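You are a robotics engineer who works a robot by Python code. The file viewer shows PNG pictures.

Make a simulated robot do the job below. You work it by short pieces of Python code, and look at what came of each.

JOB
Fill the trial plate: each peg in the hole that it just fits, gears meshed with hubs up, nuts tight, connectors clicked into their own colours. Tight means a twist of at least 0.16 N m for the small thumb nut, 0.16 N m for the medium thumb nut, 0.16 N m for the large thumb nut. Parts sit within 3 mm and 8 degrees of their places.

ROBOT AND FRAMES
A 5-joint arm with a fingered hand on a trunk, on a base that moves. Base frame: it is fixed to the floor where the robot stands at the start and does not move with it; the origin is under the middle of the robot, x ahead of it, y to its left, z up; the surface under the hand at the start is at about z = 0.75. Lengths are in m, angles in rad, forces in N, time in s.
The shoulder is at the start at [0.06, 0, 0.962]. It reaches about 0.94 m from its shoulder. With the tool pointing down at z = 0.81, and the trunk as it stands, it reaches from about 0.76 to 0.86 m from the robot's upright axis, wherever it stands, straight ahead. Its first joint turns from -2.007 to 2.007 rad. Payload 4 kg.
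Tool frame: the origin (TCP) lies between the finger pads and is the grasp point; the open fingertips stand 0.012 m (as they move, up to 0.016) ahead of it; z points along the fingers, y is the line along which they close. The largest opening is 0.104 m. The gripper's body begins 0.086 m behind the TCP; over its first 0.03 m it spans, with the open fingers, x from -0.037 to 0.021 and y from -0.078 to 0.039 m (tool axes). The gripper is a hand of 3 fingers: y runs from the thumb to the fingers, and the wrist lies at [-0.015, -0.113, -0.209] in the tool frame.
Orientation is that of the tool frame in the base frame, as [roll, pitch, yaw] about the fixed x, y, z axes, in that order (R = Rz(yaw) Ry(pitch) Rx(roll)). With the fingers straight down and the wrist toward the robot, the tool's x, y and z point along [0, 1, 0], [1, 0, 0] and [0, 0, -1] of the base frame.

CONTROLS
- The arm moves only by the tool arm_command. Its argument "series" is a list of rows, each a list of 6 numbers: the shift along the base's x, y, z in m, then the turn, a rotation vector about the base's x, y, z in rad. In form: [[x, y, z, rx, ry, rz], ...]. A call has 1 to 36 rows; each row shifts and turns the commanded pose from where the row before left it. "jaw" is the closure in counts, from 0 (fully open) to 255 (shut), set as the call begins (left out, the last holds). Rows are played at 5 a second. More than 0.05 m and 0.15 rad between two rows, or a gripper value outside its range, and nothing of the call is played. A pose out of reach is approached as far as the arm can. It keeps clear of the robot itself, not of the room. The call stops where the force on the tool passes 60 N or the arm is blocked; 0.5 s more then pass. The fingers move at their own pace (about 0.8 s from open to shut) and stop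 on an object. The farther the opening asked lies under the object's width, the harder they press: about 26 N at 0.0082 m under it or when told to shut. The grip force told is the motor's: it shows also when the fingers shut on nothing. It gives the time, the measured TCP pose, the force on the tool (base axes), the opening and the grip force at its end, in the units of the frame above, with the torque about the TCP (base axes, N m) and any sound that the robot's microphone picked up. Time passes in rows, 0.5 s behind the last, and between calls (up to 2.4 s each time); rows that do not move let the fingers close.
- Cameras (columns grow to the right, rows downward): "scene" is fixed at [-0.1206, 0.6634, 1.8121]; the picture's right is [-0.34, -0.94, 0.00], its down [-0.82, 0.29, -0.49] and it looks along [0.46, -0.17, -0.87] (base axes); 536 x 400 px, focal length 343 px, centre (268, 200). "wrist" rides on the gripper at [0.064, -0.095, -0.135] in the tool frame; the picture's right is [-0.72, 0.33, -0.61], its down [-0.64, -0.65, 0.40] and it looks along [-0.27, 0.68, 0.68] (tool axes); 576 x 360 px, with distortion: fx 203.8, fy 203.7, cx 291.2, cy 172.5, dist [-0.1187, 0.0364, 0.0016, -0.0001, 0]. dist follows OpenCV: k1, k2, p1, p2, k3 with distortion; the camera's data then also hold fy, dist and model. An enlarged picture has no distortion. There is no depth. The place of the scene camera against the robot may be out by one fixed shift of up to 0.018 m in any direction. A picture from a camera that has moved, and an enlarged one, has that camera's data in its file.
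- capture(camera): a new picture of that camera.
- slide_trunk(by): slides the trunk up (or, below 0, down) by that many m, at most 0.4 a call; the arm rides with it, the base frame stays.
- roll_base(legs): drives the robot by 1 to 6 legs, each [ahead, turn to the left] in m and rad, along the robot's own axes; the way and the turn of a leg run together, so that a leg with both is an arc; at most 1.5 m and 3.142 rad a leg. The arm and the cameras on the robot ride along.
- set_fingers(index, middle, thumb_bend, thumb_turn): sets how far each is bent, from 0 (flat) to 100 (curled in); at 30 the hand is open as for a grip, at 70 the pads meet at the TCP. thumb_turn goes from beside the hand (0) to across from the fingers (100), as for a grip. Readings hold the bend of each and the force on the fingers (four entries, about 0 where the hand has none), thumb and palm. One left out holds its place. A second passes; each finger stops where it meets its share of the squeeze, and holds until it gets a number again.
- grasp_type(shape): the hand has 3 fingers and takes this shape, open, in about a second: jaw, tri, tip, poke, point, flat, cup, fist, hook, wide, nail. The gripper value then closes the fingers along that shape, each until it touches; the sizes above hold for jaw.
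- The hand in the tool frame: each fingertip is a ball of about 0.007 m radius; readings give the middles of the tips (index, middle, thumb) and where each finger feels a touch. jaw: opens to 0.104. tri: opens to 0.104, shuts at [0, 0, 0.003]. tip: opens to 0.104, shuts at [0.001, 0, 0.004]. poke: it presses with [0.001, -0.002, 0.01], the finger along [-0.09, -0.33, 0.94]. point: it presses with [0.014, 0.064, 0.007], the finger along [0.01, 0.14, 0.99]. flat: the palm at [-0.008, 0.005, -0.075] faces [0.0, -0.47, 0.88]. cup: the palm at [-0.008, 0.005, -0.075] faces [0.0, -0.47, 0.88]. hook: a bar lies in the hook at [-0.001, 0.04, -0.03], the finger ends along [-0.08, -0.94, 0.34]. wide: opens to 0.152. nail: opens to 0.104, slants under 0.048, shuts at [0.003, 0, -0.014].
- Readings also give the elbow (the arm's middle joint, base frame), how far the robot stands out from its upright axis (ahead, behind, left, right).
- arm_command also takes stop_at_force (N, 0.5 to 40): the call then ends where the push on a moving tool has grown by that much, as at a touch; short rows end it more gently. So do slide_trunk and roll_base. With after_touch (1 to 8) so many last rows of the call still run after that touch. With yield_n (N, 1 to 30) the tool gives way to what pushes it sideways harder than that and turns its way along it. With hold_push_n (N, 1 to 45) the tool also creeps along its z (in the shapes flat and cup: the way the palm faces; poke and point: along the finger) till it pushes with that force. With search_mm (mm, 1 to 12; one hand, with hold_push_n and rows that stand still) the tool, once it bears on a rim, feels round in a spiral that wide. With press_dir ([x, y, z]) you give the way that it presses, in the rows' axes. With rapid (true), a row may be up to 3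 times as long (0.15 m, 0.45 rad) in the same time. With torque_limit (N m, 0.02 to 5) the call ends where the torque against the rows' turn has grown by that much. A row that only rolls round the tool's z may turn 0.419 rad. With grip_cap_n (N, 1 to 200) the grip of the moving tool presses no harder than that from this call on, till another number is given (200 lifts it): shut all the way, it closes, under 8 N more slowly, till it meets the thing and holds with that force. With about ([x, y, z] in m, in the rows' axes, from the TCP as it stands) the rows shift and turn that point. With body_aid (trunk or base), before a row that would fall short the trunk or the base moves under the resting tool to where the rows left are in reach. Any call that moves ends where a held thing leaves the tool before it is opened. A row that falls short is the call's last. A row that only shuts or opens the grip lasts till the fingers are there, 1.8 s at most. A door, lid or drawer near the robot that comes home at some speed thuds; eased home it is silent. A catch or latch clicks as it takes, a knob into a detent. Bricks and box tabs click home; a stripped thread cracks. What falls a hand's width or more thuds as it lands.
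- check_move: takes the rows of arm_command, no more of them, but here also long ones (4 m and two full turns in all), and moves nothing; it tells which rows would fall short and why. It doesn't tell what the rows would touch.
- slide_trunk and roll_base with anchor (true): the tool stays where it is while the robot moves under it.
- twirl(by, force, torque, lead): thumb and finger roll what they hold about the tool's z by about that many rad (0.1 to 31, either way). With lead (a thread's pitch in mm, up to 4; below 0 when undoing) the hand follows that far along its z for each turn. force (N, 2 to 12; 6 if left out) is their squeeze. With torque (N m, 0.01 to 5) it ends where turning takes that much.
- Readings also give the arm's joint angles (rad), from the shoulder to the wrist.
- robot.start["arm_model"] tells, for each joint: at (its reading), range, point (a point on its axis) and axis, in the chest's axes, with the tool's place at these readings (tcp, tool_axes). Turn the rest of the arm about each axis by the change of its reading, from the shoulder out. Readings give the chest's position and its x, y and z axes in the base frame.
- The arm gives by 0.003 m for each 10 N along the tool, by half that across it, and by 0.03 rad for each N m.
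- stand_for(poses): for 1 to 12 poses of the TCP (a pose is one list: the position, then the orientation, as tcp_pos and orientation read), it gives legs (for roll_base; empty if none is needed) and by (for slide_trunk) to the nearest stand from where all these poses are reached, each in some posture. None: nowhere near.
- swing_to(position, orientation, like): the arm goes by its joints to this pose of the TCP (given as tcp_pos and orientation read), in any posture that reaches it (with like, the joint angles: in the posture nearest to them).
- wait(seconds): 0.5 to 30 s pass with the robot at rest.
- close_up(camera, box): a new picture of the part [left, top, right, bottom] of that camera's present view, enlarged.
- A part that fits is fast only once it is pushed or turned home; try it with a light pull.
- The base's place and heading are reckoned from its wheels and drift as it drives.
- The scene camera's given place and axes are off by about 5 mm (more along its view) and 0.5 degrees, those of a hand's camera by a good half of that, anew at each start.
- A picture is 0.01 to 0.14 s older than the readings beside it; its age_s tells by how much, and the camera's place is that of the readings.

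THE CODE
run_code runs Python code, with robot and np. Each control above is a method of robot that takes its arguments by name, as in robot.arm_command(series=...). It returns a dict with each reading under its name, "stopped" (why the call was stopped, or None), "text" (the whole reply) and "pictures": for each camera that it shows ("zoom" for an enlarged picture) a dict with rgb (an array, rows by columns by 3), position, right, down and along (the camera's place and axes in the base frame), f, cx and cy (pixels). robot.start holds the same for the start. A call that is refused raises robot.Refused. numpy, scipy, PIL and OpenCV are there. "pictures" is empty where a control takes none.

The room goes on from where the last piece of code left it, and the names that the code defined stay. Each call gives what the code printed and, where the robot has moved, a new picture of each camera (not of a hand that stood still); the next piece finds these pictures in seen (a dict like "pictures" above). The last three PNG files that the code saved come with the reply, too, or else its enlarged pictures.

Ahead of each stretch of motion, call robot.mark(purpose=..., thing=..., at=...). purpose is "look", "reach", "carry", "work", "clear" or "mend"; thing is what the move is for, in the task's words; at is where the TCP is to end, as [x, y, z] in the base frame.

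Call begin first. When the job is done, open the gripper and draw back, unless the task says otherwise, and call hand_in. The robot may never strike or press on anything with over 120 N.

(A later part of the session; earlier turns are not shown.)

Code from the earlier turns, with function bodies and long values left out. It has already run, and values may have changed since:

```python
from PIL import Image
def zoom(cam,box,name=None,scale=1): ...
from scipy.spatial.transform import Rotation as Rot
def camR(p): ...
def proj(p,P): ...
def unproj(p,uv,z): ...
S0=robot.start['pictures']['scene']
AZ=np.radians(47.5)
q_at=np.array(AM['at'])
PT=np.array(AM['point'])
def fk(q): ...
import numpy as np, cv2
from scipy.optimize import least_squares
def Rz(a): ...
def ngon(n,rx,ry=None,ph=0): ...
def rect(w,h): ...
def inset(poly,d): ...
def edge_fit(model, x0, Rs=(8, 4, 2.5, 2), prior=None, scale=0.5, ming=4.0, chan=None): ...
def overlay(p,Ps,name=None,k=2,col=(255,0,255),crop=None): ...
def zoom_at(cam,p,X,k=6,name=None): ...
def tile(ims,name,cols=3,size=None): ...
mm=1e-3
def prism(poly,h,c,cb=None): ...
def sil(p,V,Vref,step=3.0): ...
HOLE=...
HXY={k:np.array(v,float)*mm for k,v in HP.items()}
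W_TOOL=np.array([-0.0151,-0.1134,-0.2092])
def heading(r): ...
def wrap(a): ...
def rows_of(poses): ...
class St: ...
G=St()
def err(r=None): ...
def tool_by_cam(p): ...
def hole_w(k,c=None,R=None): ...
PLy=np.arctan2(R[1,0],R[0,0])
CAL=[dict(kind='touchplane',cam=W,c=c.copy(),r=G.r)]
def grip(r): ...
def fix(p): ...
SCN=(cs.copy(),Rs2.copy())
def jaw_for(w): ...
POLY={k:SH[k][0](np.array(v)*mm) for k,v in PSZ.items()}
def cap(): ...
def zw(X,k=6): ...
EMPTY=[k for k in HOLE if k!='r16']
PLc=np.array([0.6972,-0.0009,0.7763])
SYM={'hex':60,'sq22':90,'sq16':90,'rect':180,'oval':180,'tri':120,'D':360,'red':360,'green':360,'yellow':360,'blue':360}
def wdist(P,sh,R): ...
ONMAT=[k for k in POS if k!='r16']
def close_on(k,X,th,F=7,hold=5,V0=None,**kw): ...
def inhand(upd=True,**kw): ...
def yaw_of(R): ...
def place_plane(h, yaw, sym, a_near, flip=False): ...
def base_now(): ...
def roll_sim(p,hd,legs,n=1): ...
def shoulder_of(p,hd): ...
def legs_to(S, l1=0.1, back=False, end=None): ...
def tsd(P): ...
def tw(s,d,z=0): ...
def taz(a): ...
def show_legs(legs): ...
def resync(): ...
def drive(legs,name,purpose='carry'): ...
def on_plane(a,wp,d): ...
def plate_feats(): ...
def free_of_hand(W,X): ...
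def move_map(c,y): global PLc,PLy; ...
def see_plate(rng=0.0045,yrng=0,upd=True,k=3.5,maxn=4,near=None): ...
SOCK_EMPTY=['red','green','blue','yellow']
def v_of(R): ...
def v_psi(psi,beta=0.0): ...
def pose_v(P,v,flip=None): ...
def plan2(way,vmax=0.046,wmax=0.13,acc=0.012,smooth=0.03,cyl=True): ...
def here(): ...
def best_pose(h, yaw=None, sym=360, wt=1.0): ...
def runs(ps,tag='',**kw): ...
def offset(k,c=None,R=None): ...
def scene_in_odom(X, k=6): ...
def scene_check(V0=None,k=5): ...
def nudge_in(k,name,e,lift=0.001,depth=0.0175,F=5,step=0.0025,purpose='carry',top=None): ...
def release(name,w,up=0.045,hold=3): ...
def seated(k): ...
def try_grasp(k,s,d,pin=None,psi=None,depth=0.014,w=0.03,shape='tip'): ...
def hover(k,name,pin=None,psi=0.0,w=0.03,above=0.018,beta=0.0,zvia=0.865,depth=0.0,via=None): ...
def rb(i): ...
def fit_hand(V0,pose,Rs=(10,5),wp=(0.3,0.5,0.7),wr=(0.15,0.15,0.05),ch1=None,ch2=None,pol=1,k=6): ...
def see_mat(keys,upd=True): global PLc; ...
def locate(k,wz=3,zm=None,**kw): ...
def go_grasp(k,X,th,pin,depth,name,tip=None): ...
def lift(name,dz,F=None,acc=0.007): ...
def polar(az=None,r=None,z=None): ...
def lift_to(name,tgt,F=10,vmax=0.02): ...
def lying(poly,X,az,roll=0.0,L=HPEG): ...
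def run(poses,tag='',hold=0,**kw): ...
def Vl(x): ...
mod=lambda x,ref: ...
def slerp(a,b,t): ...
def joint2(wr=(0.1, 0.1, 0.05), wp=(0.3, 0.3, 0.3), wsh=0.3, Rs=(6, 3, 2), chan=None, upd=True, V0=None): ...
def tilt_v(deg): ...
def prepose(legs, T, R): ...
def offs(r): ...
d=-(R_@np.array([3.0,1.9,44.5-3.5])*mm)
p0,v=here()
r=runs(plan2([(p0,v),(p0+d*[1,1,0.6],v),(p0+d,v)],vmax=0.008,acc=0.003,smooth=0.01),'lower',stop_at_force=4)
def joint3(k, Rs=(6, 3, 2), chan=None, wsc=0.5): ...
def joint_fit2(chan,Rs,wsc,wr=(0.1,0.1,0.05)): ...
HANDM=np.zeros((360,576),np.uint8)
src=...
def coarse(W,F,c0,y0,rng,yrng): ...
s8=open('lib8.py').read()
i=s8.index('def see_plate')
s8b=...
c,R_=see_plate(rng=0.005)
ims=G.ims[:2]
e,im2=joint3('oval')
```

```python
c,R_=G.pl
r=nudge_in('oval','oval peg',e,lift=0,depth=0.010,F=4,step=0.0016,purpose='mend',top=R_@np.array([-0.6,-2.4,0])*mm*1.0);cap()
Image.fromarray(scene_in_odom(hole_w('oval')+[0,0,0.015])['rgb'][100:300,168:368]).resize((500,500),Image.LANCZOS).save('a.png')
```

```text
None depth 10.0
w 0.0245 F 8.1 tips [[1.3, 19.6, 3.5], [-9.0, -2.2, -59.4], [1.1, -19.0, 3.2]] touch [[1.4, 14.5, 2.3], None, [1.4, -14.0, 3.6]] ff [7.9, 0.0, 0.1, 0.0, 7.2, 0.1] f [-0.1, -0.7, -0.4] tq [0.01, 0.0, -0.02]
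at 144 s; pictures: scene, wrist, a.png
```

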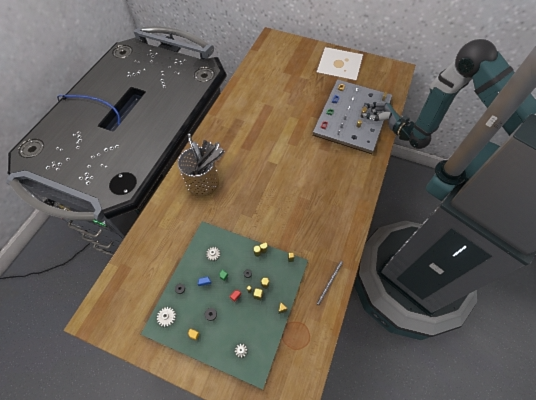

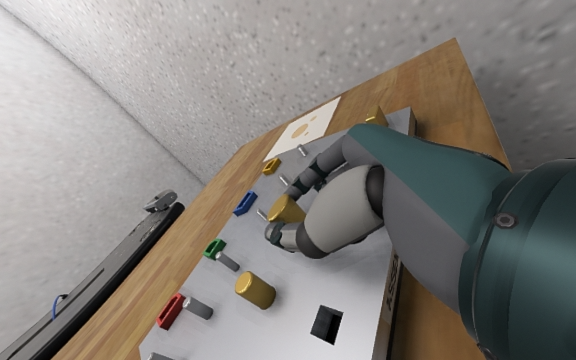

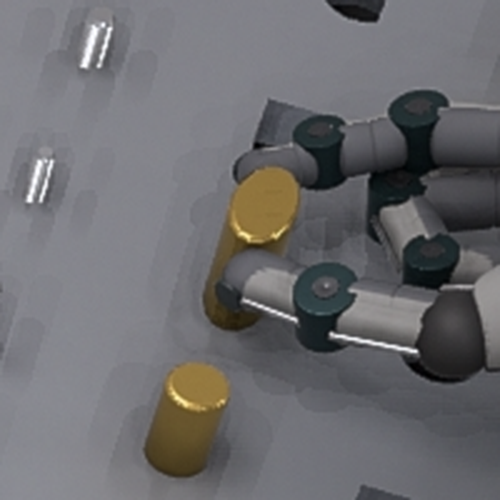

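```python
p0,v0=here();v1=v_psi(np.radians(-10))
ps=plan2([(p0,v0),(p0+[0,0,0.03],v0),(p0+[0,0,0.05],slerp(v0,v1,0.4)),(p0+[0,0,0.065],v1)],acc=0.012,smooth=0.02)
robot.mark(purpose='clear',thing='oval peg',at=ps[-1][0].tolist())
r=run([G.cmd]*3+ps,'release',jaw=jaw_for(0.041),grip_cap_n=200);print(r['stopped']);EMPTY.remove('oval');ONMAT.remove('oval')
def seated(k):
    c,R=G.pl;X=c+R@np.r_[HXY[k],0.013];zs=[zw(X),scene_in_odom(X)]
    def V(x): return prism(POLY[k],x[2]*mm,0.001,1e-5)@(R@Rz(np.radians(x[3]))).T+c+R@np.r_[HXY[k]+x[:2]*mm,0]
    out=[];G.ims=[]
    for z,st,Rs in zip(zs,(4,1.5),((12,6,3,2),(6,3,2))):
        x,inf=edge_fit(lambda x,ref:[(z,*sil(z,V(x),V(ref),st),1)],[0,0,26,0],Rs=Rs,prior=lambda y:np.r_[y[:2]*3,y[3],(y[2]-26)*0.05],chan=rb,ming=2)
        print(k,'seat x,y,height,heading',x.round(2),inf['inl'],inf['of']);G.ims.append(overlay(z,[sil(z,V(x),V(x),4)[0]],k=1 if st==4 else 3,crop=40))
cap();see_plate();seated('oval');tile(G.ims,'a.png',2)
```

```text
None
plate shift [ 1.5  0.9 -0.5] yaw 0.09 tilt [-0.13 -0.15] score 1.36 1320 1332 0.18 sd [0.02 0.02 0.04]
oval seat x,y,height,heading [-0.53 -0.37 26.44 -1.19] 95 112
oval seat x,y,height,heading [ 0.    0.03 25.96 -0.47] 83 90
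at 149 s; pictures: scene, wrist, a.png
```

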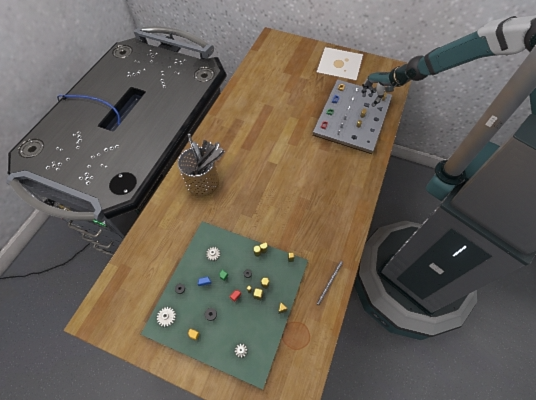

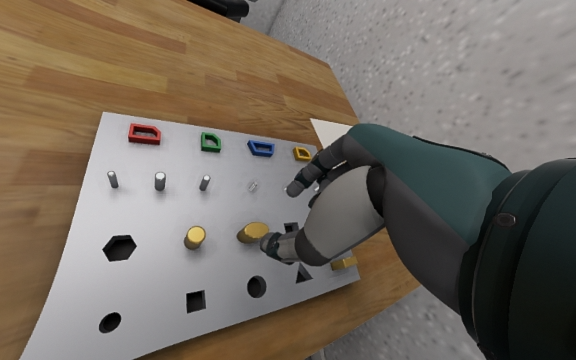

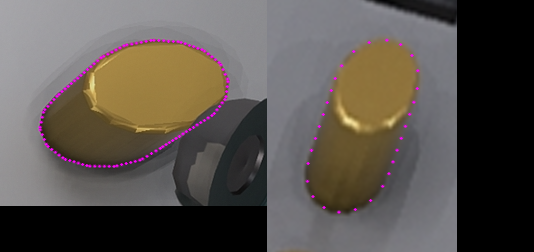

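```python
c,R_=G.pl;F=plate_feats();W=fix(G.W)
names=[n for n in('hex','r12','sq16','r22','red','green','blue','yellow')]
zs={n:zw(c+R_@np.r_[HXY[n],0],k=6) for n in names}
zo=[zw(c+R_@np.array(q)*mm,k=4) for q in((-160,100,0),(-160,0,0),(-160,-70,0),(-60,120,0),(60,120,0),(-40,-120,0),(40,-120,0))]
Po,To,_=F['out'];ok,_=free_of_hand(W,c+Po@R_.T);Po=Po[ok];To=To[ok]
def warp(X,x):
    q=(X-W['position'])@camR(W).T;q=np.c_[q[:,0]*(1+x[6]/100),q[:,1]*(1+x[6]/100),q[:,2]];return W['position']+q@camR(W)
def mod(x,ref):
    cc=c+x[:3]*mm;R=Rot.from_rotvec(np.radians(x[3:6])).as_matrix()@R_;out=[]
    for n in names:
        P,T,pol=F[n];nn=np.c_[T[:,1],-T[:,0],0*T[:,0]];out.append((zs[n],warp(cc+(P+(nn*x[7]*mm if pol else 0))@R.T,x),T@R.T,pol))
    return out+[(z,warp(cc+Po@R.T,x),To@R.T,None) for z in zo]
for wf in(100,0.01):
    x,inf=edge_fit(mod,np.zeros(8),Rs=(8,4,3),prior=lambda y:np.r_[y[6]*wf]);print(x.round(2),inf['inl'],inf['n'],round(inf['med'],2),inf['sd'].round(2))
cc=c+x[:3]*mm;R=Rot.from_rotvec(np.radians(x[3:6])).as_matrix()@R_
for n in names:
    P,T,pol=F[n];nn=np.c_[T[:,1],-T[:,0],0*T[:,0]]
    y,inf=edge_fit(lambda y,ref:[(zs[n],warp(cc+(P+(nn*y[2]*mm if pol else 0)+np.r_[y[:2]*mm,0 if pol else y[2]*mm*0])@R.T,x),T@R.T,pol)],np.zeros(3),Rs=(6,3,2),prior=lambda y:y*0.01);print(n,y.round(2),inf['inl'],inf['n'])
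E=[(q['cam'],q['R']) for q in CAL if q['kind']=='plate' and 'cmd' in q]
A=[];b=[]
for cam,Rp in E:
    Rt=tool_by_cam(cam)[1];n=Rp[:,2];A.append(Rt[:2]);b.append([-n[1],n[0]])
sol=np.linalg.lstsq(np.vstack(A),np.ravel(b),rcond=None)[0];print('tilt explained by camera turn',np.degrees(sol),np.degrees(np.ravel(b)-np.vstack(A)@sol).std(),np.degrees(np.ravel(b)).std())
```

```text
[-0.02  0.01 -0.09  0.01 -0.    0.   -0.    0.13] 1055 1145 0.16 [0.02 0.01 0.03 0.02 0.01 0.01 0.01 0.01]
[-0.12  0.    0.01  0.02 -0.02 -0.   -0.09  0.13] 1057 1145 0.16 [0.07 0.01 0.07 0.02 0.02 0.01 0.05 0.01]
hex [0.01 0.   0.14] 78 78
r12 [0.   0.02 0.15] 36 36
sq16 [ 0.02 -0.01  0.08] 64 64
r22 [-0.03 -0.    0.13] 48 48
red [-0.29  0.    0.  ] 134 135
green [-0.27 -0.05  0.  ] 96 115
blue [0.12 0.08 0.  ] 166 166
yellow [-0.04  0.    0.  ] 130 130
tilt explained by camera turn [-0.1421 -0.1639 -0.1389] 0.08685995599100468 0.13323809840310025
at 149 s; pictures: 414_zoom.png, 415_zoom.png, 416_zoom.png
```

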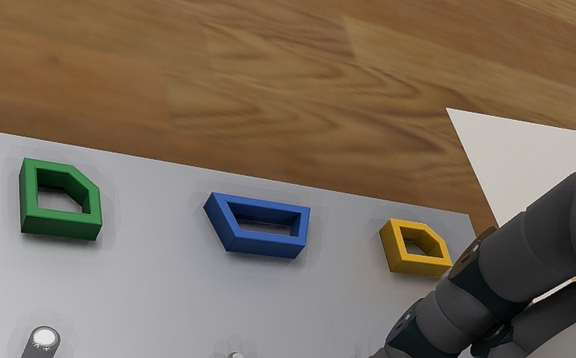

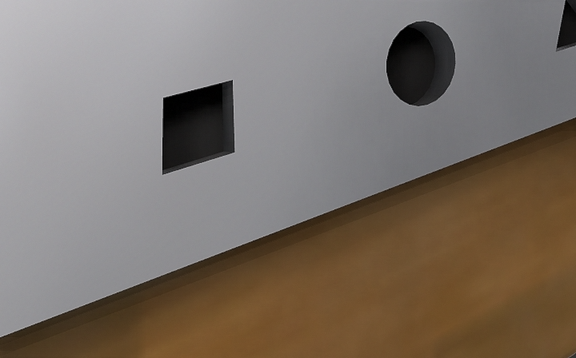

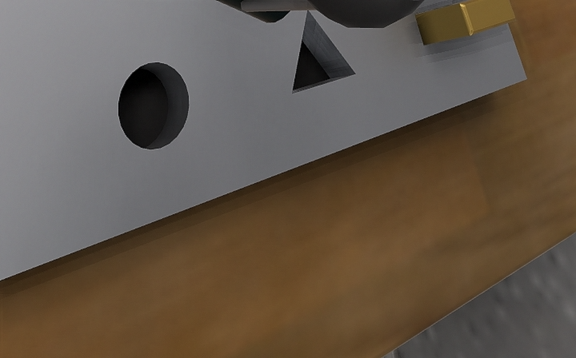

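```python
for k in HOLE: HOLE[k]=inset(HOLE[k],-0.12*mm)
c,R_=G.pl
for k,poly in(('r16',lambda e:ngon(48,(17+e)*mm/2)),('oval',lambda e:inset(POLY['oval'],-e*mm/2))):
    z=zw(c+R_@np.r_[HXY[k],0.013])
    def V(x): return prism(poly(x[2]),0.026,x[3]*mm,1e-5)@R_.T+c+R_@np.r_[HXY[k]+x[:2]*mm,0]
    x,inf=edge_fit(lambda x,ref:[(z,*sil(z,V(x),V(ref),3),1)],[0,0,0,0.8],Rs=(6,3,2),prior=lambda y:np.r_[y[:2]*2,y[2]*0.1,y[3]-0.8],chan=rb,ming=2);print(k,x.round(2),inf['inl'],inf['of'])
HE_r=-sol;HE_d=np.array([0.05,1.1,1.3])*mm
POLY.update({'r12':ngon(36,0.00597),'r22':ngon(48,0.01097),'sq16':rect(0.01595,0.01595),'sq22':rect(0.0219,0.0219),'hex':ngon(6,0.0215/np.sqrt(3)),'tri':ngon(3,0.0267/np.sqrt(3),ph=np.pi/2)})
p,hd=base_now();S=tw(0.235,0.045)
s=least_squares(lambda x:shoulder_of(*roll_sim(p,hd,[[x[0],0],[x[1],np.radians(56)]])[-1])-S[:2],[-0.15,0.11]).x
legs=[[float(s[0]),0.0],[float(s[1]),float(np.radians(56))]]
try_grasp('r12',0.235,0.045,psi=26,depth=0.012,w=0.018)
r=drive(legs,'small round peg','reach')
r=hover('r12','small round peg',psi=np.radians(26),w=0.016);grip(r)
see_mat(['tri','sq16','hex']);X,th=locate('r12',zm=G.zm,wz=10,Rs=(8,4));tile([G.im]+G.ims[:2],'a.png',3)
```

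```text
r16 [-0.23 -0.12  0.05  0.15] 96 124
oval [-0.33 -0.25  0.26  1.38] 127 154
r12 (0.235, 0.045) a 46.4 psi 26.0 wrist 0.622 {'sq22': 2.5, 'red': 5.0, 'hex': 7.2}
legs [[-0.159, 0.0], [0.124, 0.977]] axis s 0.07 0.2 d -0.06 0.01 end [0.186 0.011] heading -55.2
 hand [[0.44, 0.46], [0.37, 0.49], [0.16, 0.56], [-0.05, 0.53]]
drove None t 3.9 landed off [1.4 0. ] 0.08 [0.1512, -0.1231, -0.124] [0.1506, -0.1212, 1.042]
psi 26.0 a 46.7 J1 101.8 wrist 0.62 12
w 0.0157 F 0.0 tips [[0.5, 14.7, 3.6], [-9.5, -3.6, -47.3], [-0.2, -16.2, 2.9]] touch [] ff [0.0, 0.0, 0.0, 0.1, 0.0, 0.1] f [-0.6, 0.2, 0.2] tq [0.04, 0.02, 0.0]
mat [-2.77  1.92 -1.77  0.29] 233 896 0.71
r12 off [-0.56  0.29 -0.01  0.  ] 76 121 0.22
at 155 s; pictures: scene, wrist, a.png
```

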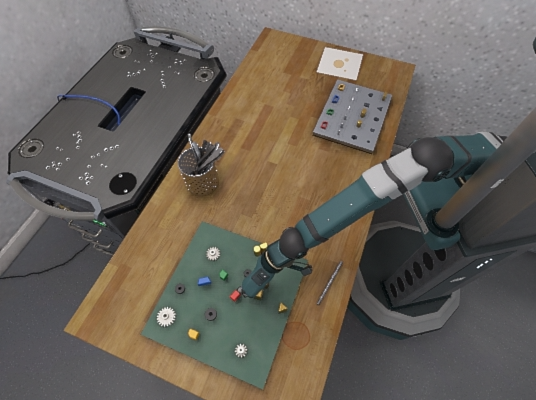

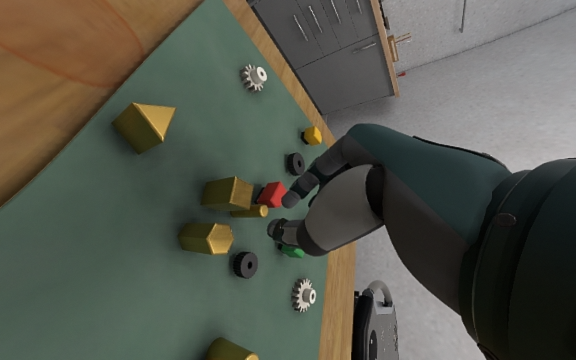

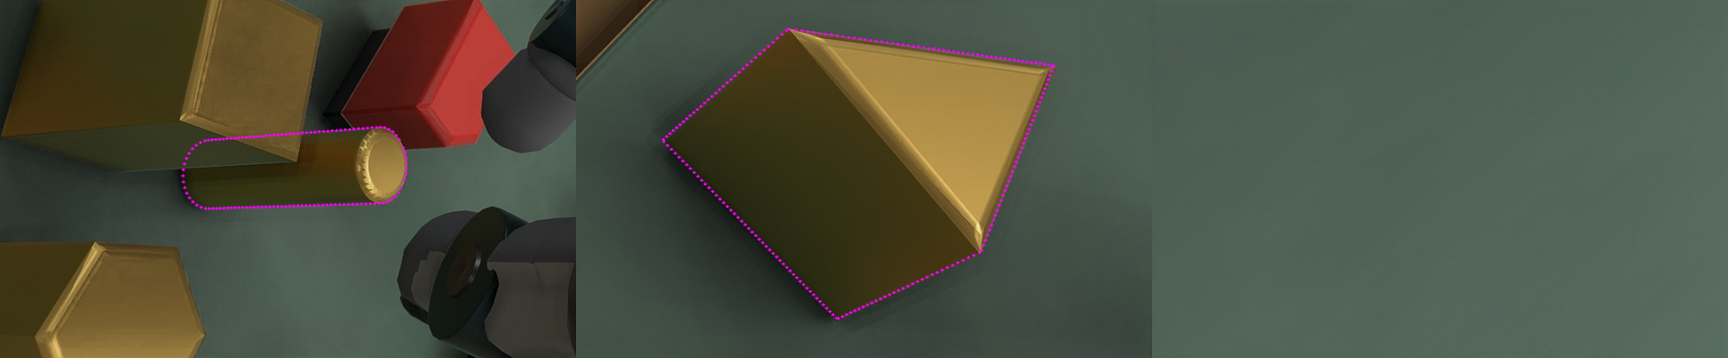

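```python
see_mat(['tri','sq22','hex']);ims=list(G.ims)
for k in('tri','sq22','hex'): locate(k,zm=G.zm,wz=0.3,Rs=(8,4))
X,th=locate('r12',zm=G.zm,wz=0.5,Rs=(8,4));X,th=locate('r12',zm=G.zm,wz=10,Rs=(8,4));tile(ims,'a.png',3)
```

```text
mat [-0.32 -0.06 -1.85  0.32] 338 551 0.64
tri off [ 0.34 -0.22  0.03 -0.46] 215 258 0.35
sq22 off [-0.25 -0.3   0.56  0.09] 179 217 0.16
hex off [-0.34 -0.61  0.98  0.38] 170 216 0.16
r12 off [-0.07  0.84 -0.4   0.  ] 79 121 0.24
r12 off [-0.22  0.42 -0.    0.  ] 78 121 0.27
at 155 s; pictures: a.png
```

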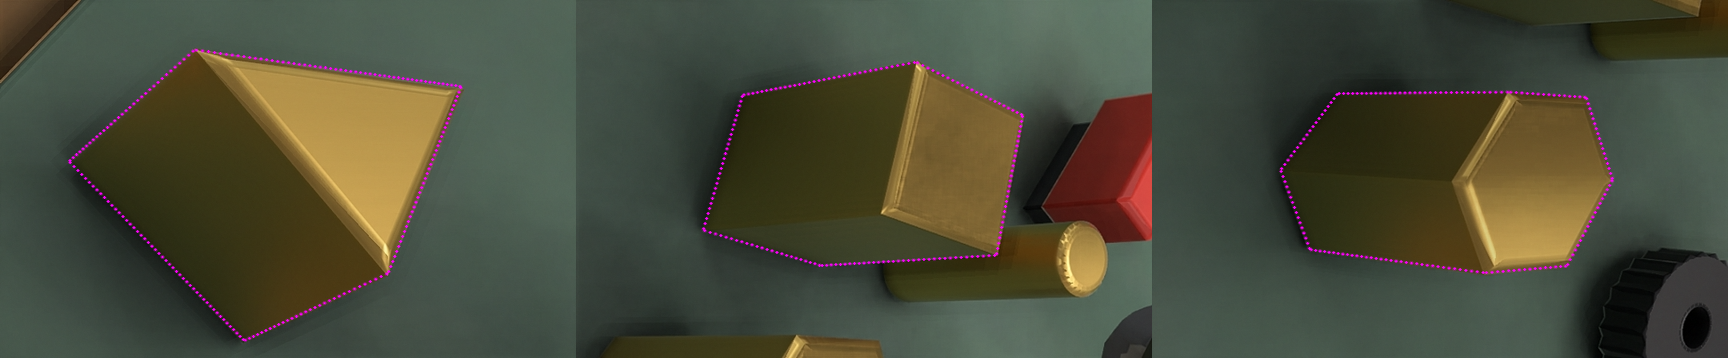

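```python
r=go_grasp('r12',X,th,None,0.013,'small round peg');cap()
see_mat(['tri','sq22','hex']);X,th=locate('r12',zm=G.zm,wz=10,Rs=(8,4));print('peg at grip height, tool frame',(G.R.T@(X+[0,0,0.029]-G.T)/mm).round(2),G.r['fingertips'])
Image.fromarray(G.im).save('a.png')
```

```text
move [ -3.9   2.  -33.4] psi 26.0
mat [-0.58 -0.06 -2.23  0.47] 372 650 0.56
r12 off [-0.21  0.4   0.    0.  ] 57 142 0.32
peg at grip height, tool frame [-0.03 -1.23  3.64] [[0.0005, 0.0147, 0.0036], [-0.0095, -0.0036, -0.0473], [-0.0002, -0.0162, 0.0029]]
at 157 s; pictures: scene, wrist, a.png
```

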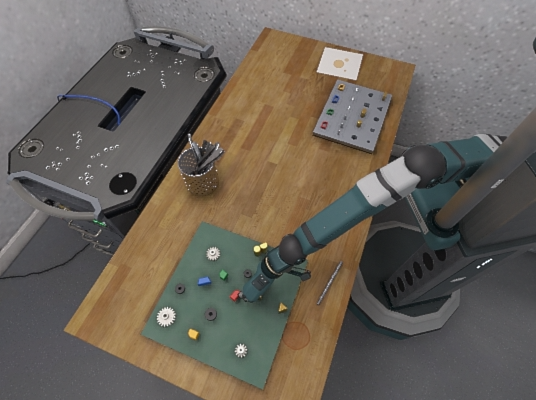

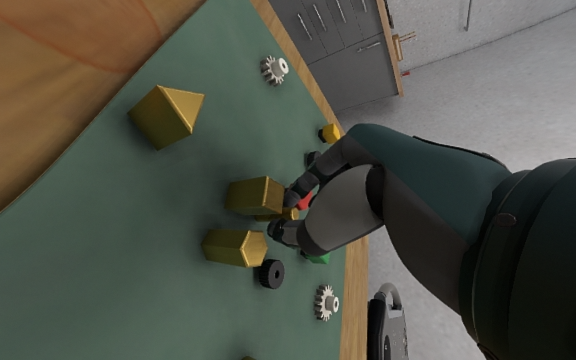

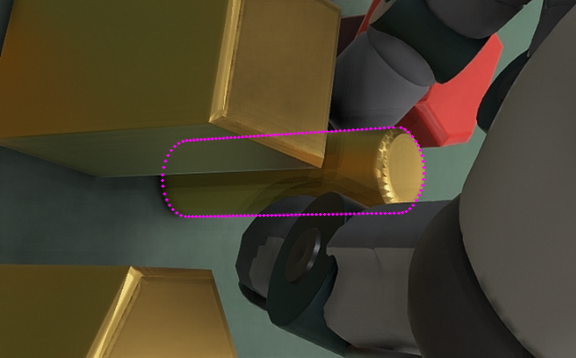

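```python
close_on('r12',X,th,F=5,hold=3);print(offs(G.r))
def carry_plan(h,yaw=None,sym=360,up=0.004,clear=0.819,vmax=0.013,straight=False):
    T,R,e=best_pose(h+[0,0,up],yaw,sym);v=v_of(R);T=T-(G.T-G.cmd[0])*[1,1,0];p0,v0=here();zs=clear+(T[2]-h[2]-up)
    way=[(p0,v0)]
    if p0[2]<zs-0.006: way.append((np.r_[p0[:2],zs],v0))
    zz=min(max(zs,p0[2]),zs+0.01)
    if straight: way+=[(np.r_[p0[:2]+(T-p0)[:2]*t,zz],v0+(v-v0)*t) for t in(0.2,0.4,0.6,0.8)]
    way+=[(np.r_[T[:2],zz],v),(T,v)]
    return plan2(way,vmax=vmax,acc=0.004,wmax=0.05,smooth=0.024)
def carry_run(ps,name,F=None,lim=2.6,purpose='carry'):
    robot.mark(purpose=purpose,thing=name,at=ps[-1][0].tolist())
    n=int(np.ceil(len(ps)/36));m=int(np.ceil(len(ps)/n));print(len(ps),'rows')
    for i in range(n):
        r=runs(ps[i*m:(i+1)*m],'carry',**({} if F is None else dict(jaw=255,grip_cap_n=F)));o_=offs(r);print(o_,r['finger forces'][0])
        if i<n-1:
            cap();G.ims2.append(zw(G.T+G.R@[0,0,0.008])['rgb'])
            side=np.cross([0,1.,0],v_of(G.R));sl=[np.dot(q,side) for q in o_]
            if abs(np.mean(sl))>lim: G.rest=ps[(i+1)*m:];raise RuntimeError('creep %s'%sl)
    cap();return r
G.ims2=[zw(G.T+G.R@[0,0,0.008])['rgb']]
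ps=carry_plan(hole_w('r12'),straight=True)
print(robot.check_move(series=rows_of([G.cmd]+ps[::3]+ps[-1:]))['text'][:150])
r=carry_run(ps,'small round peg',F=6)
see_plate(rng=0.006);inhand();e=offset('r12');e,ims=joint3('r12');tile(G.ims2+ims,'a.png',3)
```

```text
w 0.007 F 5.3 tips [[1.1, 9.5, 4.3], [-8.8, -2.8, -52.7], [-0.6, -13.6, 2.5]] touch [[1.2, 4.1, 4.0], None, [0.2, -6.7, 2.8]] ff [5.2, 0.0, 0.1, 0.0, 5.0, 0.0] f [-0.17, 0.24, -0.29] tq [0.0, -0.04, 0.02]
inhand d [-0.4  -0.21  0.62  4.05 -2.06 -0.  ] o [ 8.64 -1.87 31.49] lean [-4.2 -1.6] yaw -42.3 40 139 0.14
[[0.1, -5.4, -0.3], [0.8, 6.9, 0.3]]
would fall short: row 17, 18, 19, 20, 21, 22 (row 17: joint 3 at its end (1 is at the shoulder); short by 0.04 m and 0.105 rad; the last pose is in re
66 rows
[[-0.3, -3.7, 1.1], [-0.2, 7.6, 0.0]] 5.7
[[-0.1, -4.8, -0.6], [-0.6, 4.9, -0.3]] 6.2
plate shift [ 4.1 -2.1  0. ] yaw -0.49 tilt [-0.23 -0.08] score 1.1 487 494 0.09 sd [0.87 0.09 0.39]
inhand d [-0.49  1.07 -0.32 -4.94  0.49  0.  ] o [ 9.82 -1.16 30.57] lean [3.4 0.9] yaw -85.5 72 143 0.23
bottom-hole [-104.81  176.12   44.41] in plate axes [-196.26   58.37   45.26] heading -0.0 lean [2.1 2.8]
joint [-0.14  0.78 -0.16  1.11  0.46 28.76  1.9 ] 69 252 0.22 sd [0.2  0.13 0.2  0.6  0.49 2.07 0.86]
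bottom-hole [-104.62  177.19   44.23] in plate axes [-196.85   59.29   45.08] heading -0.0 lean [2.  1.6]
at 169 s; pictures: scene, wrist, a.png
```

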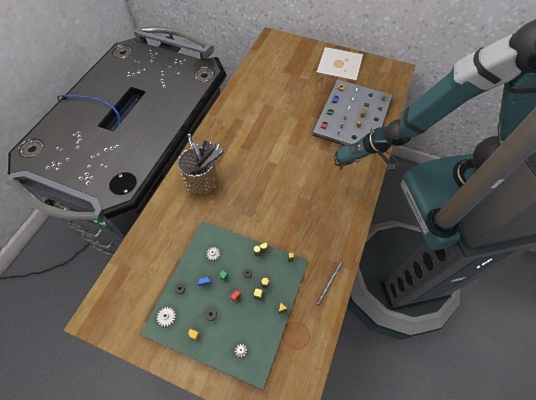

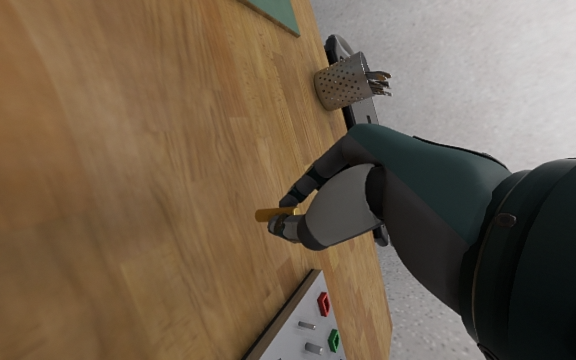

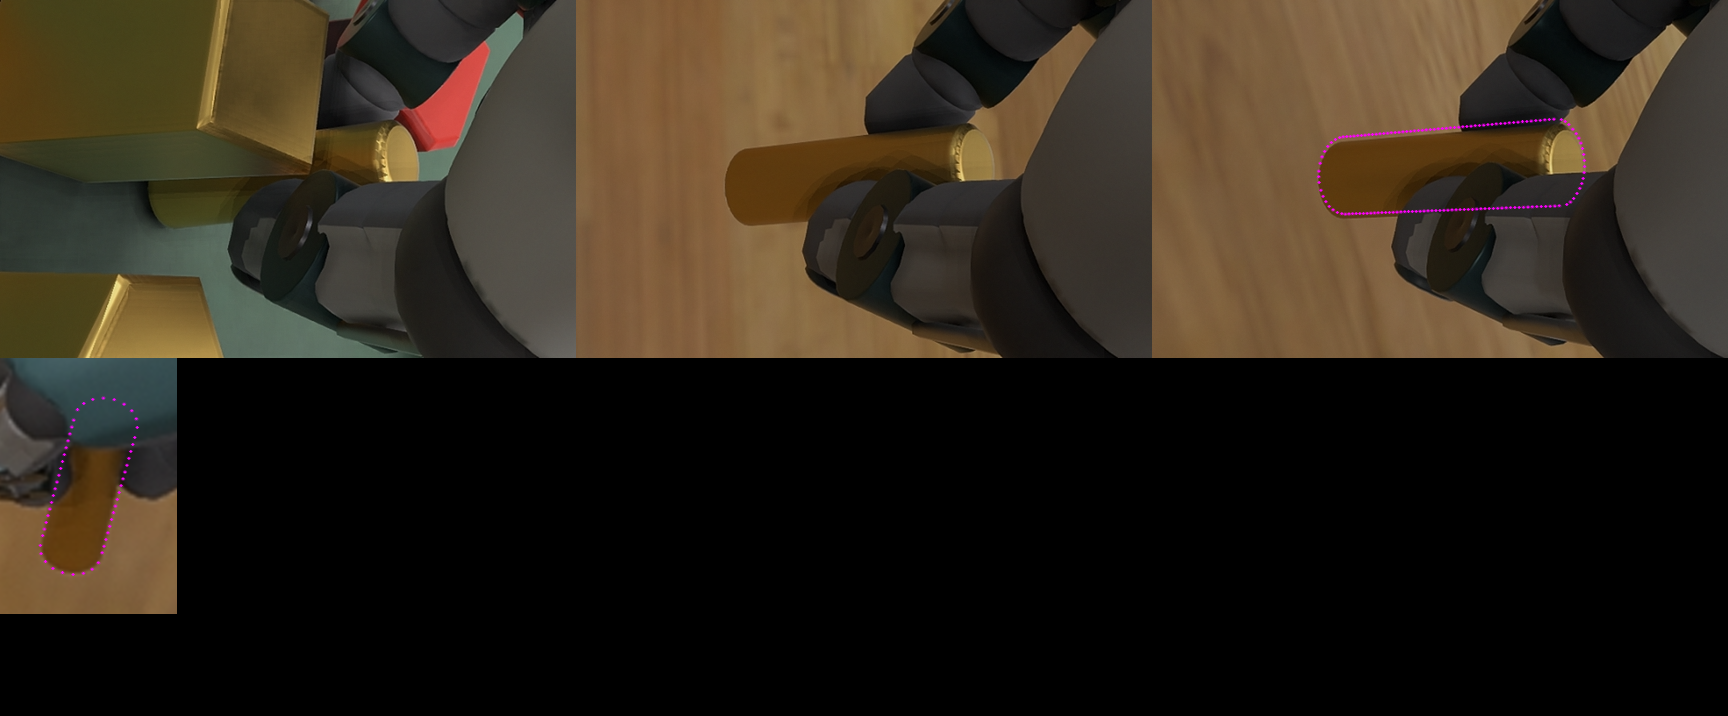

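```python
print(G.r['text'][-700:]);print(G.r['joint angles'],G.r['tcp_pos'],G.cmd[0],tsd(G.T),tsd(G.cmd[0]))
for q4 in(0.035,0.213,2.5656):
    q=q_at.copy();q[3]=q4;p,R=fk(q);print(q4,np.linalg.norm(p+R@W_TOOL-PT[1]))
T,R,_=best_pose(hole_w('r12')+[0,0,-0.016]);w=T+R@W_TOOL-G.sh;print(w,np.linalg.norm(w))
```

```text
rtips: [[0.0008, 0.01, 0.0043], [-0.009, -0.0023, -0.0575], [0.0015, -0.012, 0.0033]]
touch: [[0.0007, 0.0052, 0.0037], -, [0.0009, -0.0071, 0.003]]
joint angles: [-1.079, 0.19, 0.0, 2.559, 0.0, -0.323, -0.51]
elbow: [0.2699, -0.0459, 1.3694]
out of reach, approached as far as the arm can: row 14 (row 14: joint 3 at its end (1 is at the shoulder); short by 0.014 m and 0.035 rad)
joints allow a turn about the tool's z of: [0.0, 0.0]
trunk travel left (down, up): [-0.555, 0.435]
robot x, y, heading: [0.1507, -0.123, -0.124]
stands out: [0.286, 0.286, 0.393, 0.326]
chest position: [0.1502, -0.1212, 1.042]
chest axes: [[0.9919, -0.1271, -0.0001], [0.1271, 0.9919, -0.0002], [0.0001, 0.0002, 1.0]]
[-1.079, 0.19, 0.0, 2.559, 0.0, -0.323, -0.51] [0.4436, 0.191, 0.853] [0.5447 0.0173 0.813 ] [[0.1931 0.4376]] [[0.3861 0.3778]]
0.035 0.6952171106355761
0.213 0.6980229986829811
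2.5656 0.269109191593494
[ 0.214   0.0961 -0.0508] 0.24007732019931838
at 169 s; pictures: none, as the robot has not moved
```

```python
def reach_ok(ps):
    d=[wdist(P,G.sh,R) for P,R in ps];j=[np.degrees(wrap(np.arctan2(*(P+R@W_TOOL-G.sh)[1::-1])-heading(G.r))) for P,R in ps]
    if min(d)<0.273 or max(d)>0.694 or max(np.abs(j))>110: raise RuntimeError('reach %.3f %.3f J1 %.0f'%(min(d),max(d),max(np.abs(j))))
def runs(ps,tag='',**kw):
    if not kw.pop('nocheck',False): reach_ok(ps)
    n=int(np.ceil(len(ps)/36));m=int(np.ceil(len(ps)/n))
    for i in range(n):
        r=run(ps[i*m:(i+1)*m],tag,**kw)
        if 'out of reach' in r['text']: resync();raise RuntimeError([l for l in r['text'].split('\n') if 'out of reach' in l])
        if r['stopped']: raise RuntimeError(r['stopped'])
    return r
resync();CAL.pop();move_map(PLc-np.array([4.1,-2.1,0])*mm,PLy+np.radians(0.49))
r=drive([[-0.09,0.0]],'small round peg');cap()
G.part=(np.array([9.5,-1.3,30.8])*mm,G.part[1]);p0,v0=here()
T,R,e=best_pose(hole_w('r12')+[0,0,0.005]);v=v_of(R);T=T-(G.T-G.cmd[0])*[1,1,0]
ps=plan2([(p0,v0),(polar(r=np.hypot(*(p0-G.sh)[:2])+0.012),v0),(np.r_[T[:2],0.845],v),(T,v)],vmax=0.013,acc=0.004,wmax=0.05,smooth=0.024)
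print([round(wdist(P,G.sh,R),3) for P,R in ps[::4]])
robot.mark(purpose='carry',thing='small round peg',at=T.tolist())
r=runs(ps,'carry',nocheck=True);print(err(),offs(r));cap()
see_plate(rng=0.008,yrng=0.7);inhand();e=offset('r12');tile([G.im,G.ims[0],scene_check(k=3)],'a.png',3)
```

```text
legs [[-0.09, 0.0]] axis s 0.12 0.18 d -0.04 0.01 end [ 0.117 -0.039] heading -55.1
 hand [[0.16, 0.42], [0.12, 0.39]]
drove None t 1.6 landed off [2.1 0.7] 0.18 [0.0677, -0.1089, -0.122] [0.063, -0.1091, 1.0422]
[np.float64(0.275), np.float64(0.288), np.float64(0.293), np.float64(0.298), np.float64(0.302), np.float64(0.307), np.float64(0.311)]
(array([-1.405 , -0.0148,  1.0368]), array([-0.0114, -0.1876,  0.3361])) [[-0.3, -5.1, -1.0], [0.6, 5.7, 0.2]]
plate shift [ 4.2 -0.5  0.4] yaw -0.05 tilt [ 0.14 -0.02] score 1.05 1051 1064 0.07 sd [0.08 0.03 0.05]
inhand d [-0.56  0.87  0.37 -4.15 -1.3  -0.  ] o [ 9.57 -1.85 30.84] lean [3.8 1.3] yaw -90.1 98 146 0.1
bottom-hole [-4.76  1.11  5.  ] in plate axes [-4.27 -2.36  5.  ] heading -0.0 lean [1.8 3.6]
scene says shift [-0.75 -0.9 ] 49 63 [0.3  0.25]
at 177 s; pictures: scene, wrist, a.png
```

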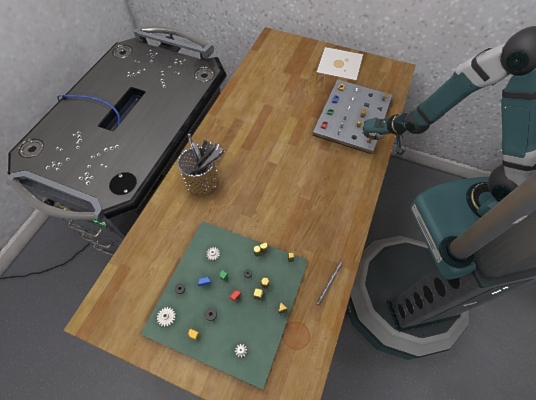

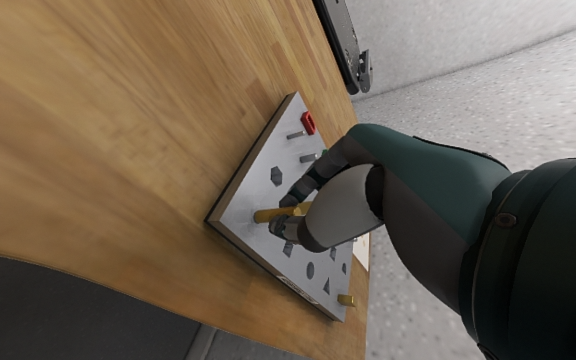

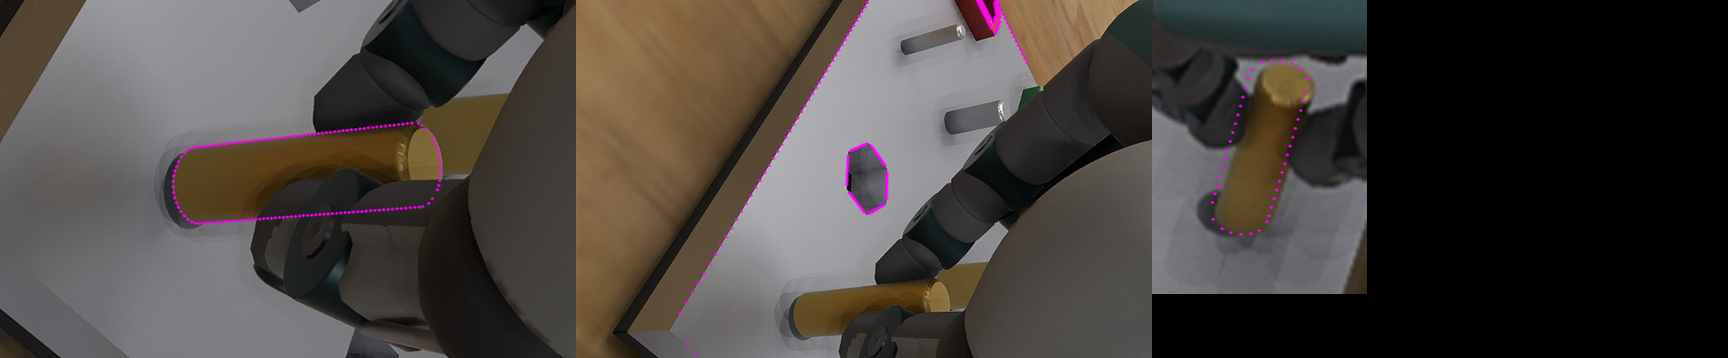

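```python
def align(k,name,gap=0.0018,wt=1.0,purpose='carry',zref=0.0):
    c,R=G.pl;h=c+R@np.r_[HXY[k],zref]
    T,Rn,e0=best_pose(h+[0,0,gap],yaw_of(R) if k in SYM else None,SYM.get(k,360),wt)
    tgt=G.cmd[0]+(T-G.T);v=v_of(Rn);p0,v0=here()
    n=int(np.clip(np.ceil(max(np.linalg.norm(tgt-p0)/0.003,np.linalg.norm(v-v0)/0.02)),2,10));ps=[]
    for t in np.arange(1,n+1)/n:
        u=min(1,t*1.25);P=p0+(tgt-p0)*[u,u,t];ps.append((P,pose_v(P,v0+(v-v0)*u)))
    robot.mark(purpose=purpose,thing=name,at=tgt.tolist())
    r=run(ps,'align');cap();see_plate(rng=0.003);return r
def measure(k):
    inhand();e0=offset(k);e,ims=joint3(k);G.ims=ims;return e0,e
joint3('r12');align('r12','small round peg');e0,e=measure('r12');ims=G.ims
if np.linalg.norm((e-e0)[:2])<0.0025:
    r=nudge_in('r12','small round peg',e,lift=0,depth=0.0175,F=3.5);cap()
tile(ims+[zw(hole_w('r12')+[0,0,0.012])['rgb']],'a.png',3)
```

```text
joint [-2.32  0.17  1.59  2.7  -0.32  7.94  0.64] 180 254 0.23 sd [0.17 0.03 0.14 0.5  0.13 1.61 0.48]
bottom-hole [-6.09  1.22  6.55] in plate axes [-5.34 -3.17  6.55] heading -0.0 lean [-0.3  1.9]
plate shift [-0.1 -0.2 -2.2] yaw 0.02 tilt [0.09 0.05] score 1.07 1020 1032 0.09 sd [0.08 0.03 0.05]
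inhand d [-0.78  1.17  1.65 -2.18  0.44  0.  ] o [ 9.69 -2.07 30.41] lean [ 2.1 -0. ] yaw -83.6 97 147 0.17
bottom-hole [-0.6   0.37  1.2 ] in plate axes [-0.69 -0.13  1.19] heading -0.0 lean [1.5 1.4]
joint [-2.04  0.27  1.37  1.82 -0.99 34.35  0.35] 179 253 0.19 sd [0.17 0.03 0.14 0.42 0.25 1.6  0.46]
bottom-hole [-1.89  0.57  2.55] in plate axes [-1.79 -0.85  2.55] heading -0.0 lean [-0.2  0.2]
None depth 17.5
w 0.0079 F 6.2 tips [[1.1, 9.4, 4.3], [-9.0, -2.3, -57.5], [-0.4, -13.1, 3.2]] touch [[0.9, 4.6, 3.9], None, [0.0, -7.0, 3.1]] ff [6.1, 0.0, 0.1, 0.1, 6.3, 0.0] f [-0.1, -0.3, 2.5] tq [-0.01, -0.02, 0.02]
at 180 s; pictures: scene, wrist, a.png
```

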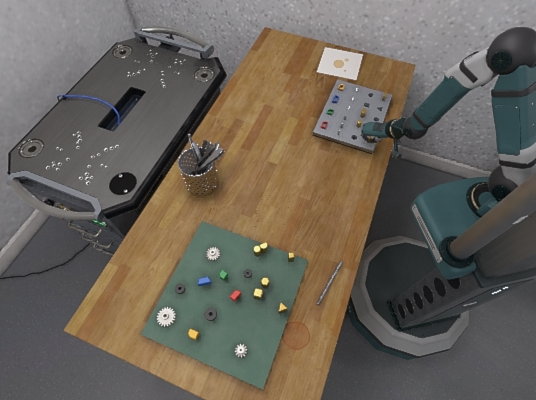

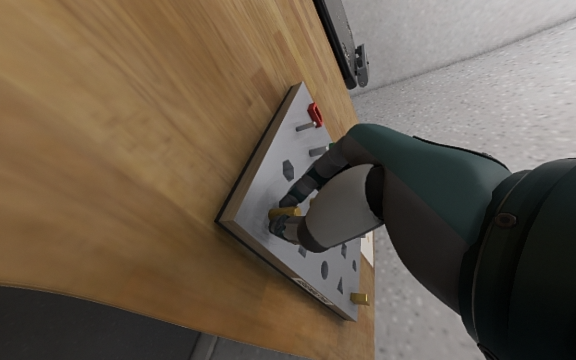

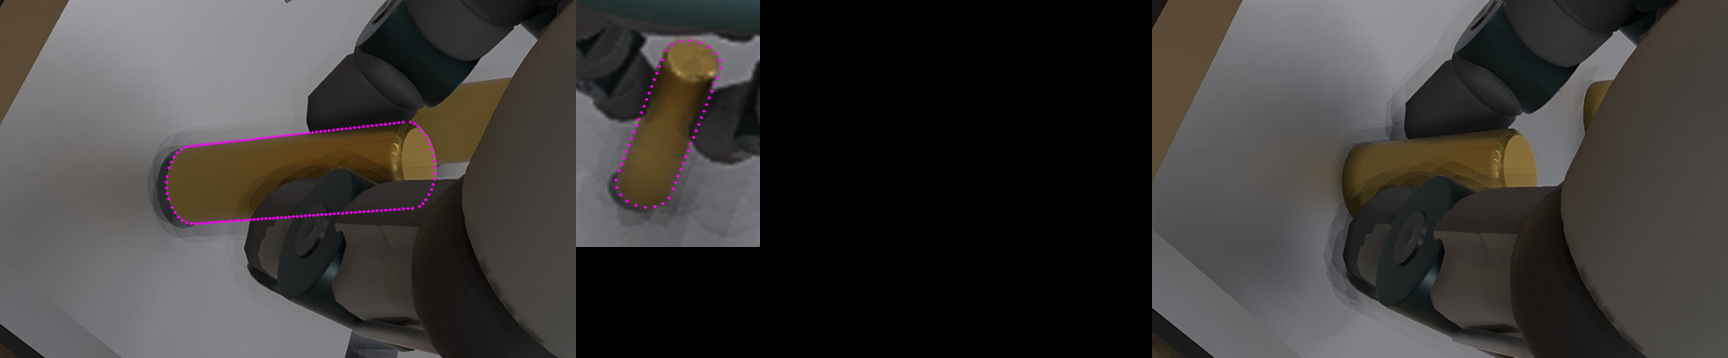

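```python
def done(k):
    if k in EMPTY: EMPTY.remove(k)
    if k in SOCK_EMPTY: SOCK_EMPTY.remove(k)
    ONMAT.remove(k)
def seat_scene(k):
    cs,Rs=SCN;z=zoom_at('scene',S0,cs+Rs@np.r_[HXY[k],0.013])
    def V(x): return prism(POLY[k],x[2]*mm,0.001,1e-5)@(Rs@Rz(np.radians(x[3]))).T+cs+Rs@np.r_[HXY[k]+x[:2]*mm,0]
    x,inf=edge_fit(lambda x,ref:[(z,*sil(z,V(x),V(ref),1.5),1)],[0,0,26,0],Rs=(6,3,2),prior=lambda y:np.r_[y[:2]*3,y[3],(y[2]-26)*0.05],chan=rb,ming=2)
    print(k,'seat x,y,height,heading',x.round(2),inf['inl'],inf['of']);return overlay(z,[sil(z,V(x),V(x),3)[0]],k=3,crop=40)
r=release('small round peg',0.02,up=0.04,hold=2);done('r12')
try_grasp('sq22',*tsd(G.sh)[0].round(3),pin=0,w=0.032,depth=0.016)
r=hover('sq22','large square peg',pin=0,w=0.031);im0=seat_scene('r12')
see_mat(['tri','sq22','hex']);X,th=locate('sq22',zm=G.zm,wz=5,Rs=(8,4));tile([im0,G.im],'a.png',2)
```

```text
sq22 (np.float64(0.163), np.float64(-0.005)) a 38.0 psi -30.1 wrist 0.569 {'hex': 11.2, 'red': 12.7, 'tri': 33.5}
psi -30.2 a 38.0 J1 92.9 wrist 0.566 21
r12 seat x,y,height,heading [ 0.07  0.02 25.44  0.04] 60 60
mat [-3.31  0.14 -2.19  0.46] 198 403 0.77
sq22 off [-0.35  0.16  0.05  0.26] 133 172 0.17
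at 187 s; pictures: scene, wrist, a.png
```

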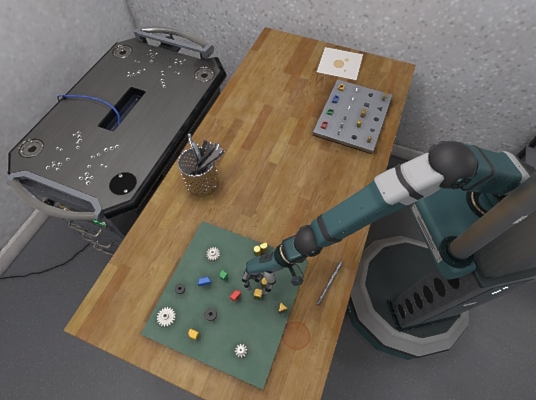

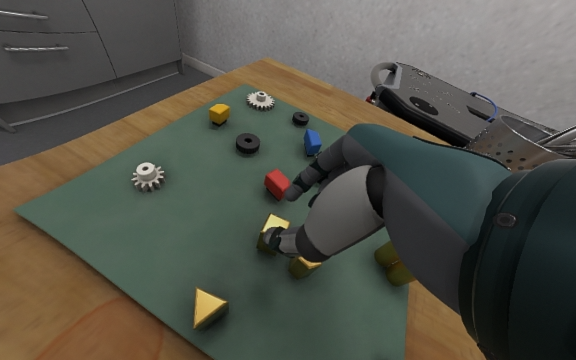

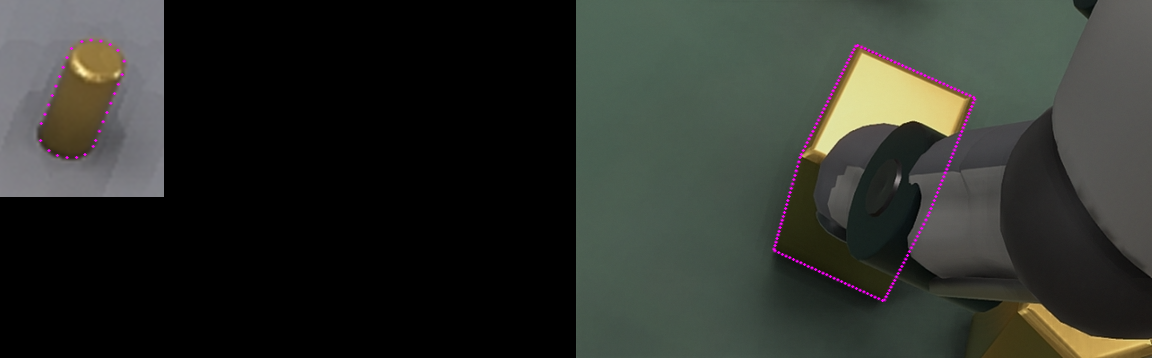

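```python
ZM=0.7614;PLc[2]=0.7748
r=go_grasp('sq22',X,th,0,0.017,'large square peg')
close_on('sq22',X,th,F=7,hold=3);ims=[G.im]
lift('large square peg',0.058,F=12);inhand();ims.append(G.im);print(offs(G.r));tile(ims,'a.png',2)
a,wp,T,R=place_plane(hole_w('sq22'),PLy,90,AZ-1.0);print(taz(a),tsd(wp))
for dd in(0.02,0.04,0.06,0.08): S,t=on_plane(a,wp,dd);print(dd,tsd(S),t)
```

```text
move [ -2.1  -1.  -37. ] psi -30.2
w 0.0179 F 7.3 tips [[-0.8, 13.5, 3.3], [-7.8, -3.0, -54.0], [-0.8, -20.1, 2.9]] touch [[0.5, 8.3, 3.9], None, [0.1, -14.5, 3.0]] ff [6.6, 0.1, 0.0, 0.1, 6.1, 0.1] f [-0.05, 0.26, 0.1] tq [0.0, -0.02, 0.01]
inhand d [ 1.52 -2.57 -0.47  1.41  0.13  0.59] o [-10.66  -2.8   24.51] lean [-0.7 -1.2] yaw -33.5 142 207 0.1
w 0.0142 F 12.4 tips [[0.9, 13.3, 3.9], [-8.7, -2.3, -58.6], [0.1, -18.6, 3.7]] touch [[1.2, 8.3, 4.1], None, [0.1, -14.1, 2.9]] ff [10.8, 0.1, 0.0, 0.0, 10.8, 0.0] f [-0.7, -0.2, -1.7] tq [0.02, 0.01, 0.0]
inhand d [ 0.23  0.12  0.53 -0.31  0.25  2.48] o [-10.35  -2.79  25.08] lean [-0.4 -1.2] yaw -31.0 112 205 0.09
[[0.3, -5.0, 0.2], [0.0, 4.5, -0.8]]
-62.58180547201888 [[0.4653 0.3351]]
0.02 [[-0.1421  0.02  ]] 0.6842010315053838
0.04 [[-0.1035  0.04  ]] 0.640768251486178
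0.06 [[-0.0649  0.06  ]] 0.5973354714669722
0.08 [[-0.0264  0.08  ]] 0.5539026914477663
at 193 s; pictures: scene, wrist, a.png
```

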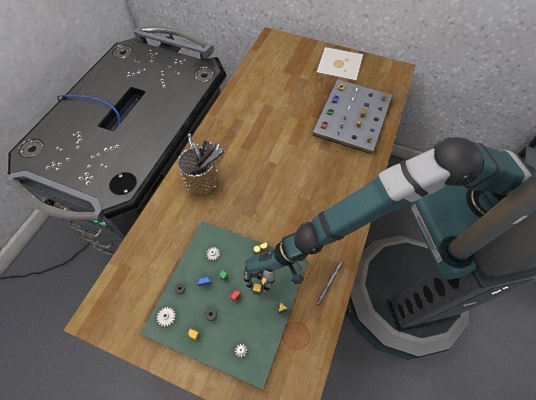

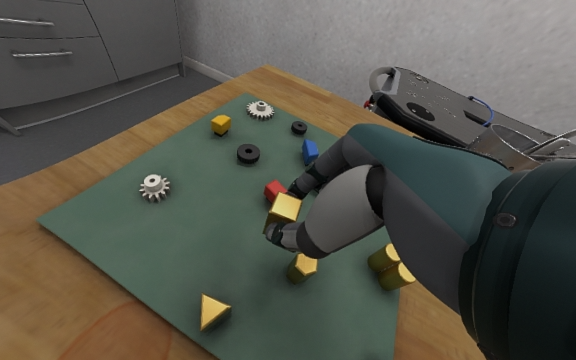

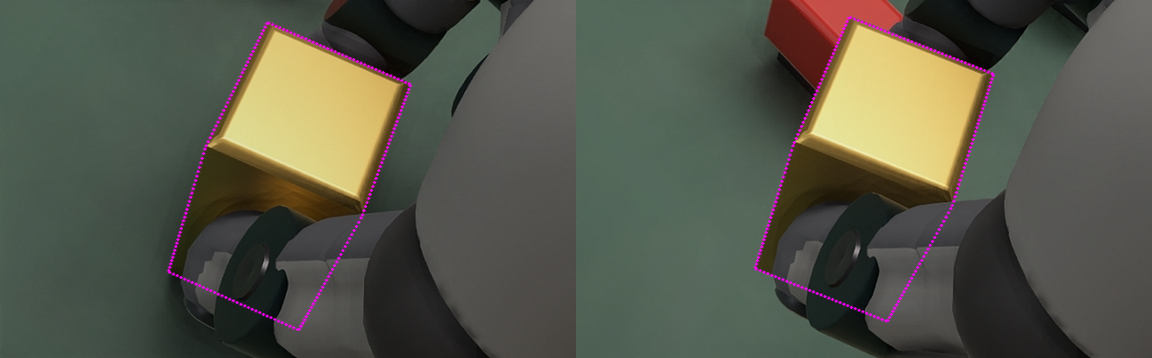

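```python
z=zoom('scene',[165,125,245,200],'a.png');cs,Rs=SCN
def scene_sd(p,uv,zz): return (unproj(p,uv,zz)[:,:2]-cs[:2])@Rs[:2,:2]+[0.5146,0.4705]
for zz in(0.88,0.92,0.96): print(zz,scene_sd(S0,[[223,150],[220,146],[190,135],[206,141],[197,163],[214,168]],zz).round(3).tolist())
print(scene_sd(S0,[[203,195],[218,183]],0.753))
S,t=on_plane(a,wp,0.045);legs=legs_to(S,0.12,back=True);show_legs(legs)
```

```text
0.88 [[0.069, 0.829], [0.08, 0.846], [0.083, 0.965], [0.081, 0.901], [-0.014, 0.884], [-0.01, 0.823]]
0.92 [[0.043, 0.811], [0.053, 0.827], [0.056, 0.941], [0.054, 0.879], [-0.036, 0.864], [-0.032, 0.805]]
0.96 [[0.016, 0.793], [0.027, 0.808], [0.029, 0.917], [0.028, 0.858], [-0.059, 0.843], [-0.055, 0.787]]
[[-0.0573  0.8619]
 [ 0.009   0.8355]]
legs [[-0.12, -1.286], [-0.186, 0.0]] axis s -0.14 0.11 d -0.05 0.08 end [-0.141  0.082] heading -128.6
 hand [[0.07, 0.66], [0.44, 0.53], [0.37, 0.59], [0.29, 0.65]]
at 193 s; pictures: a.png
```

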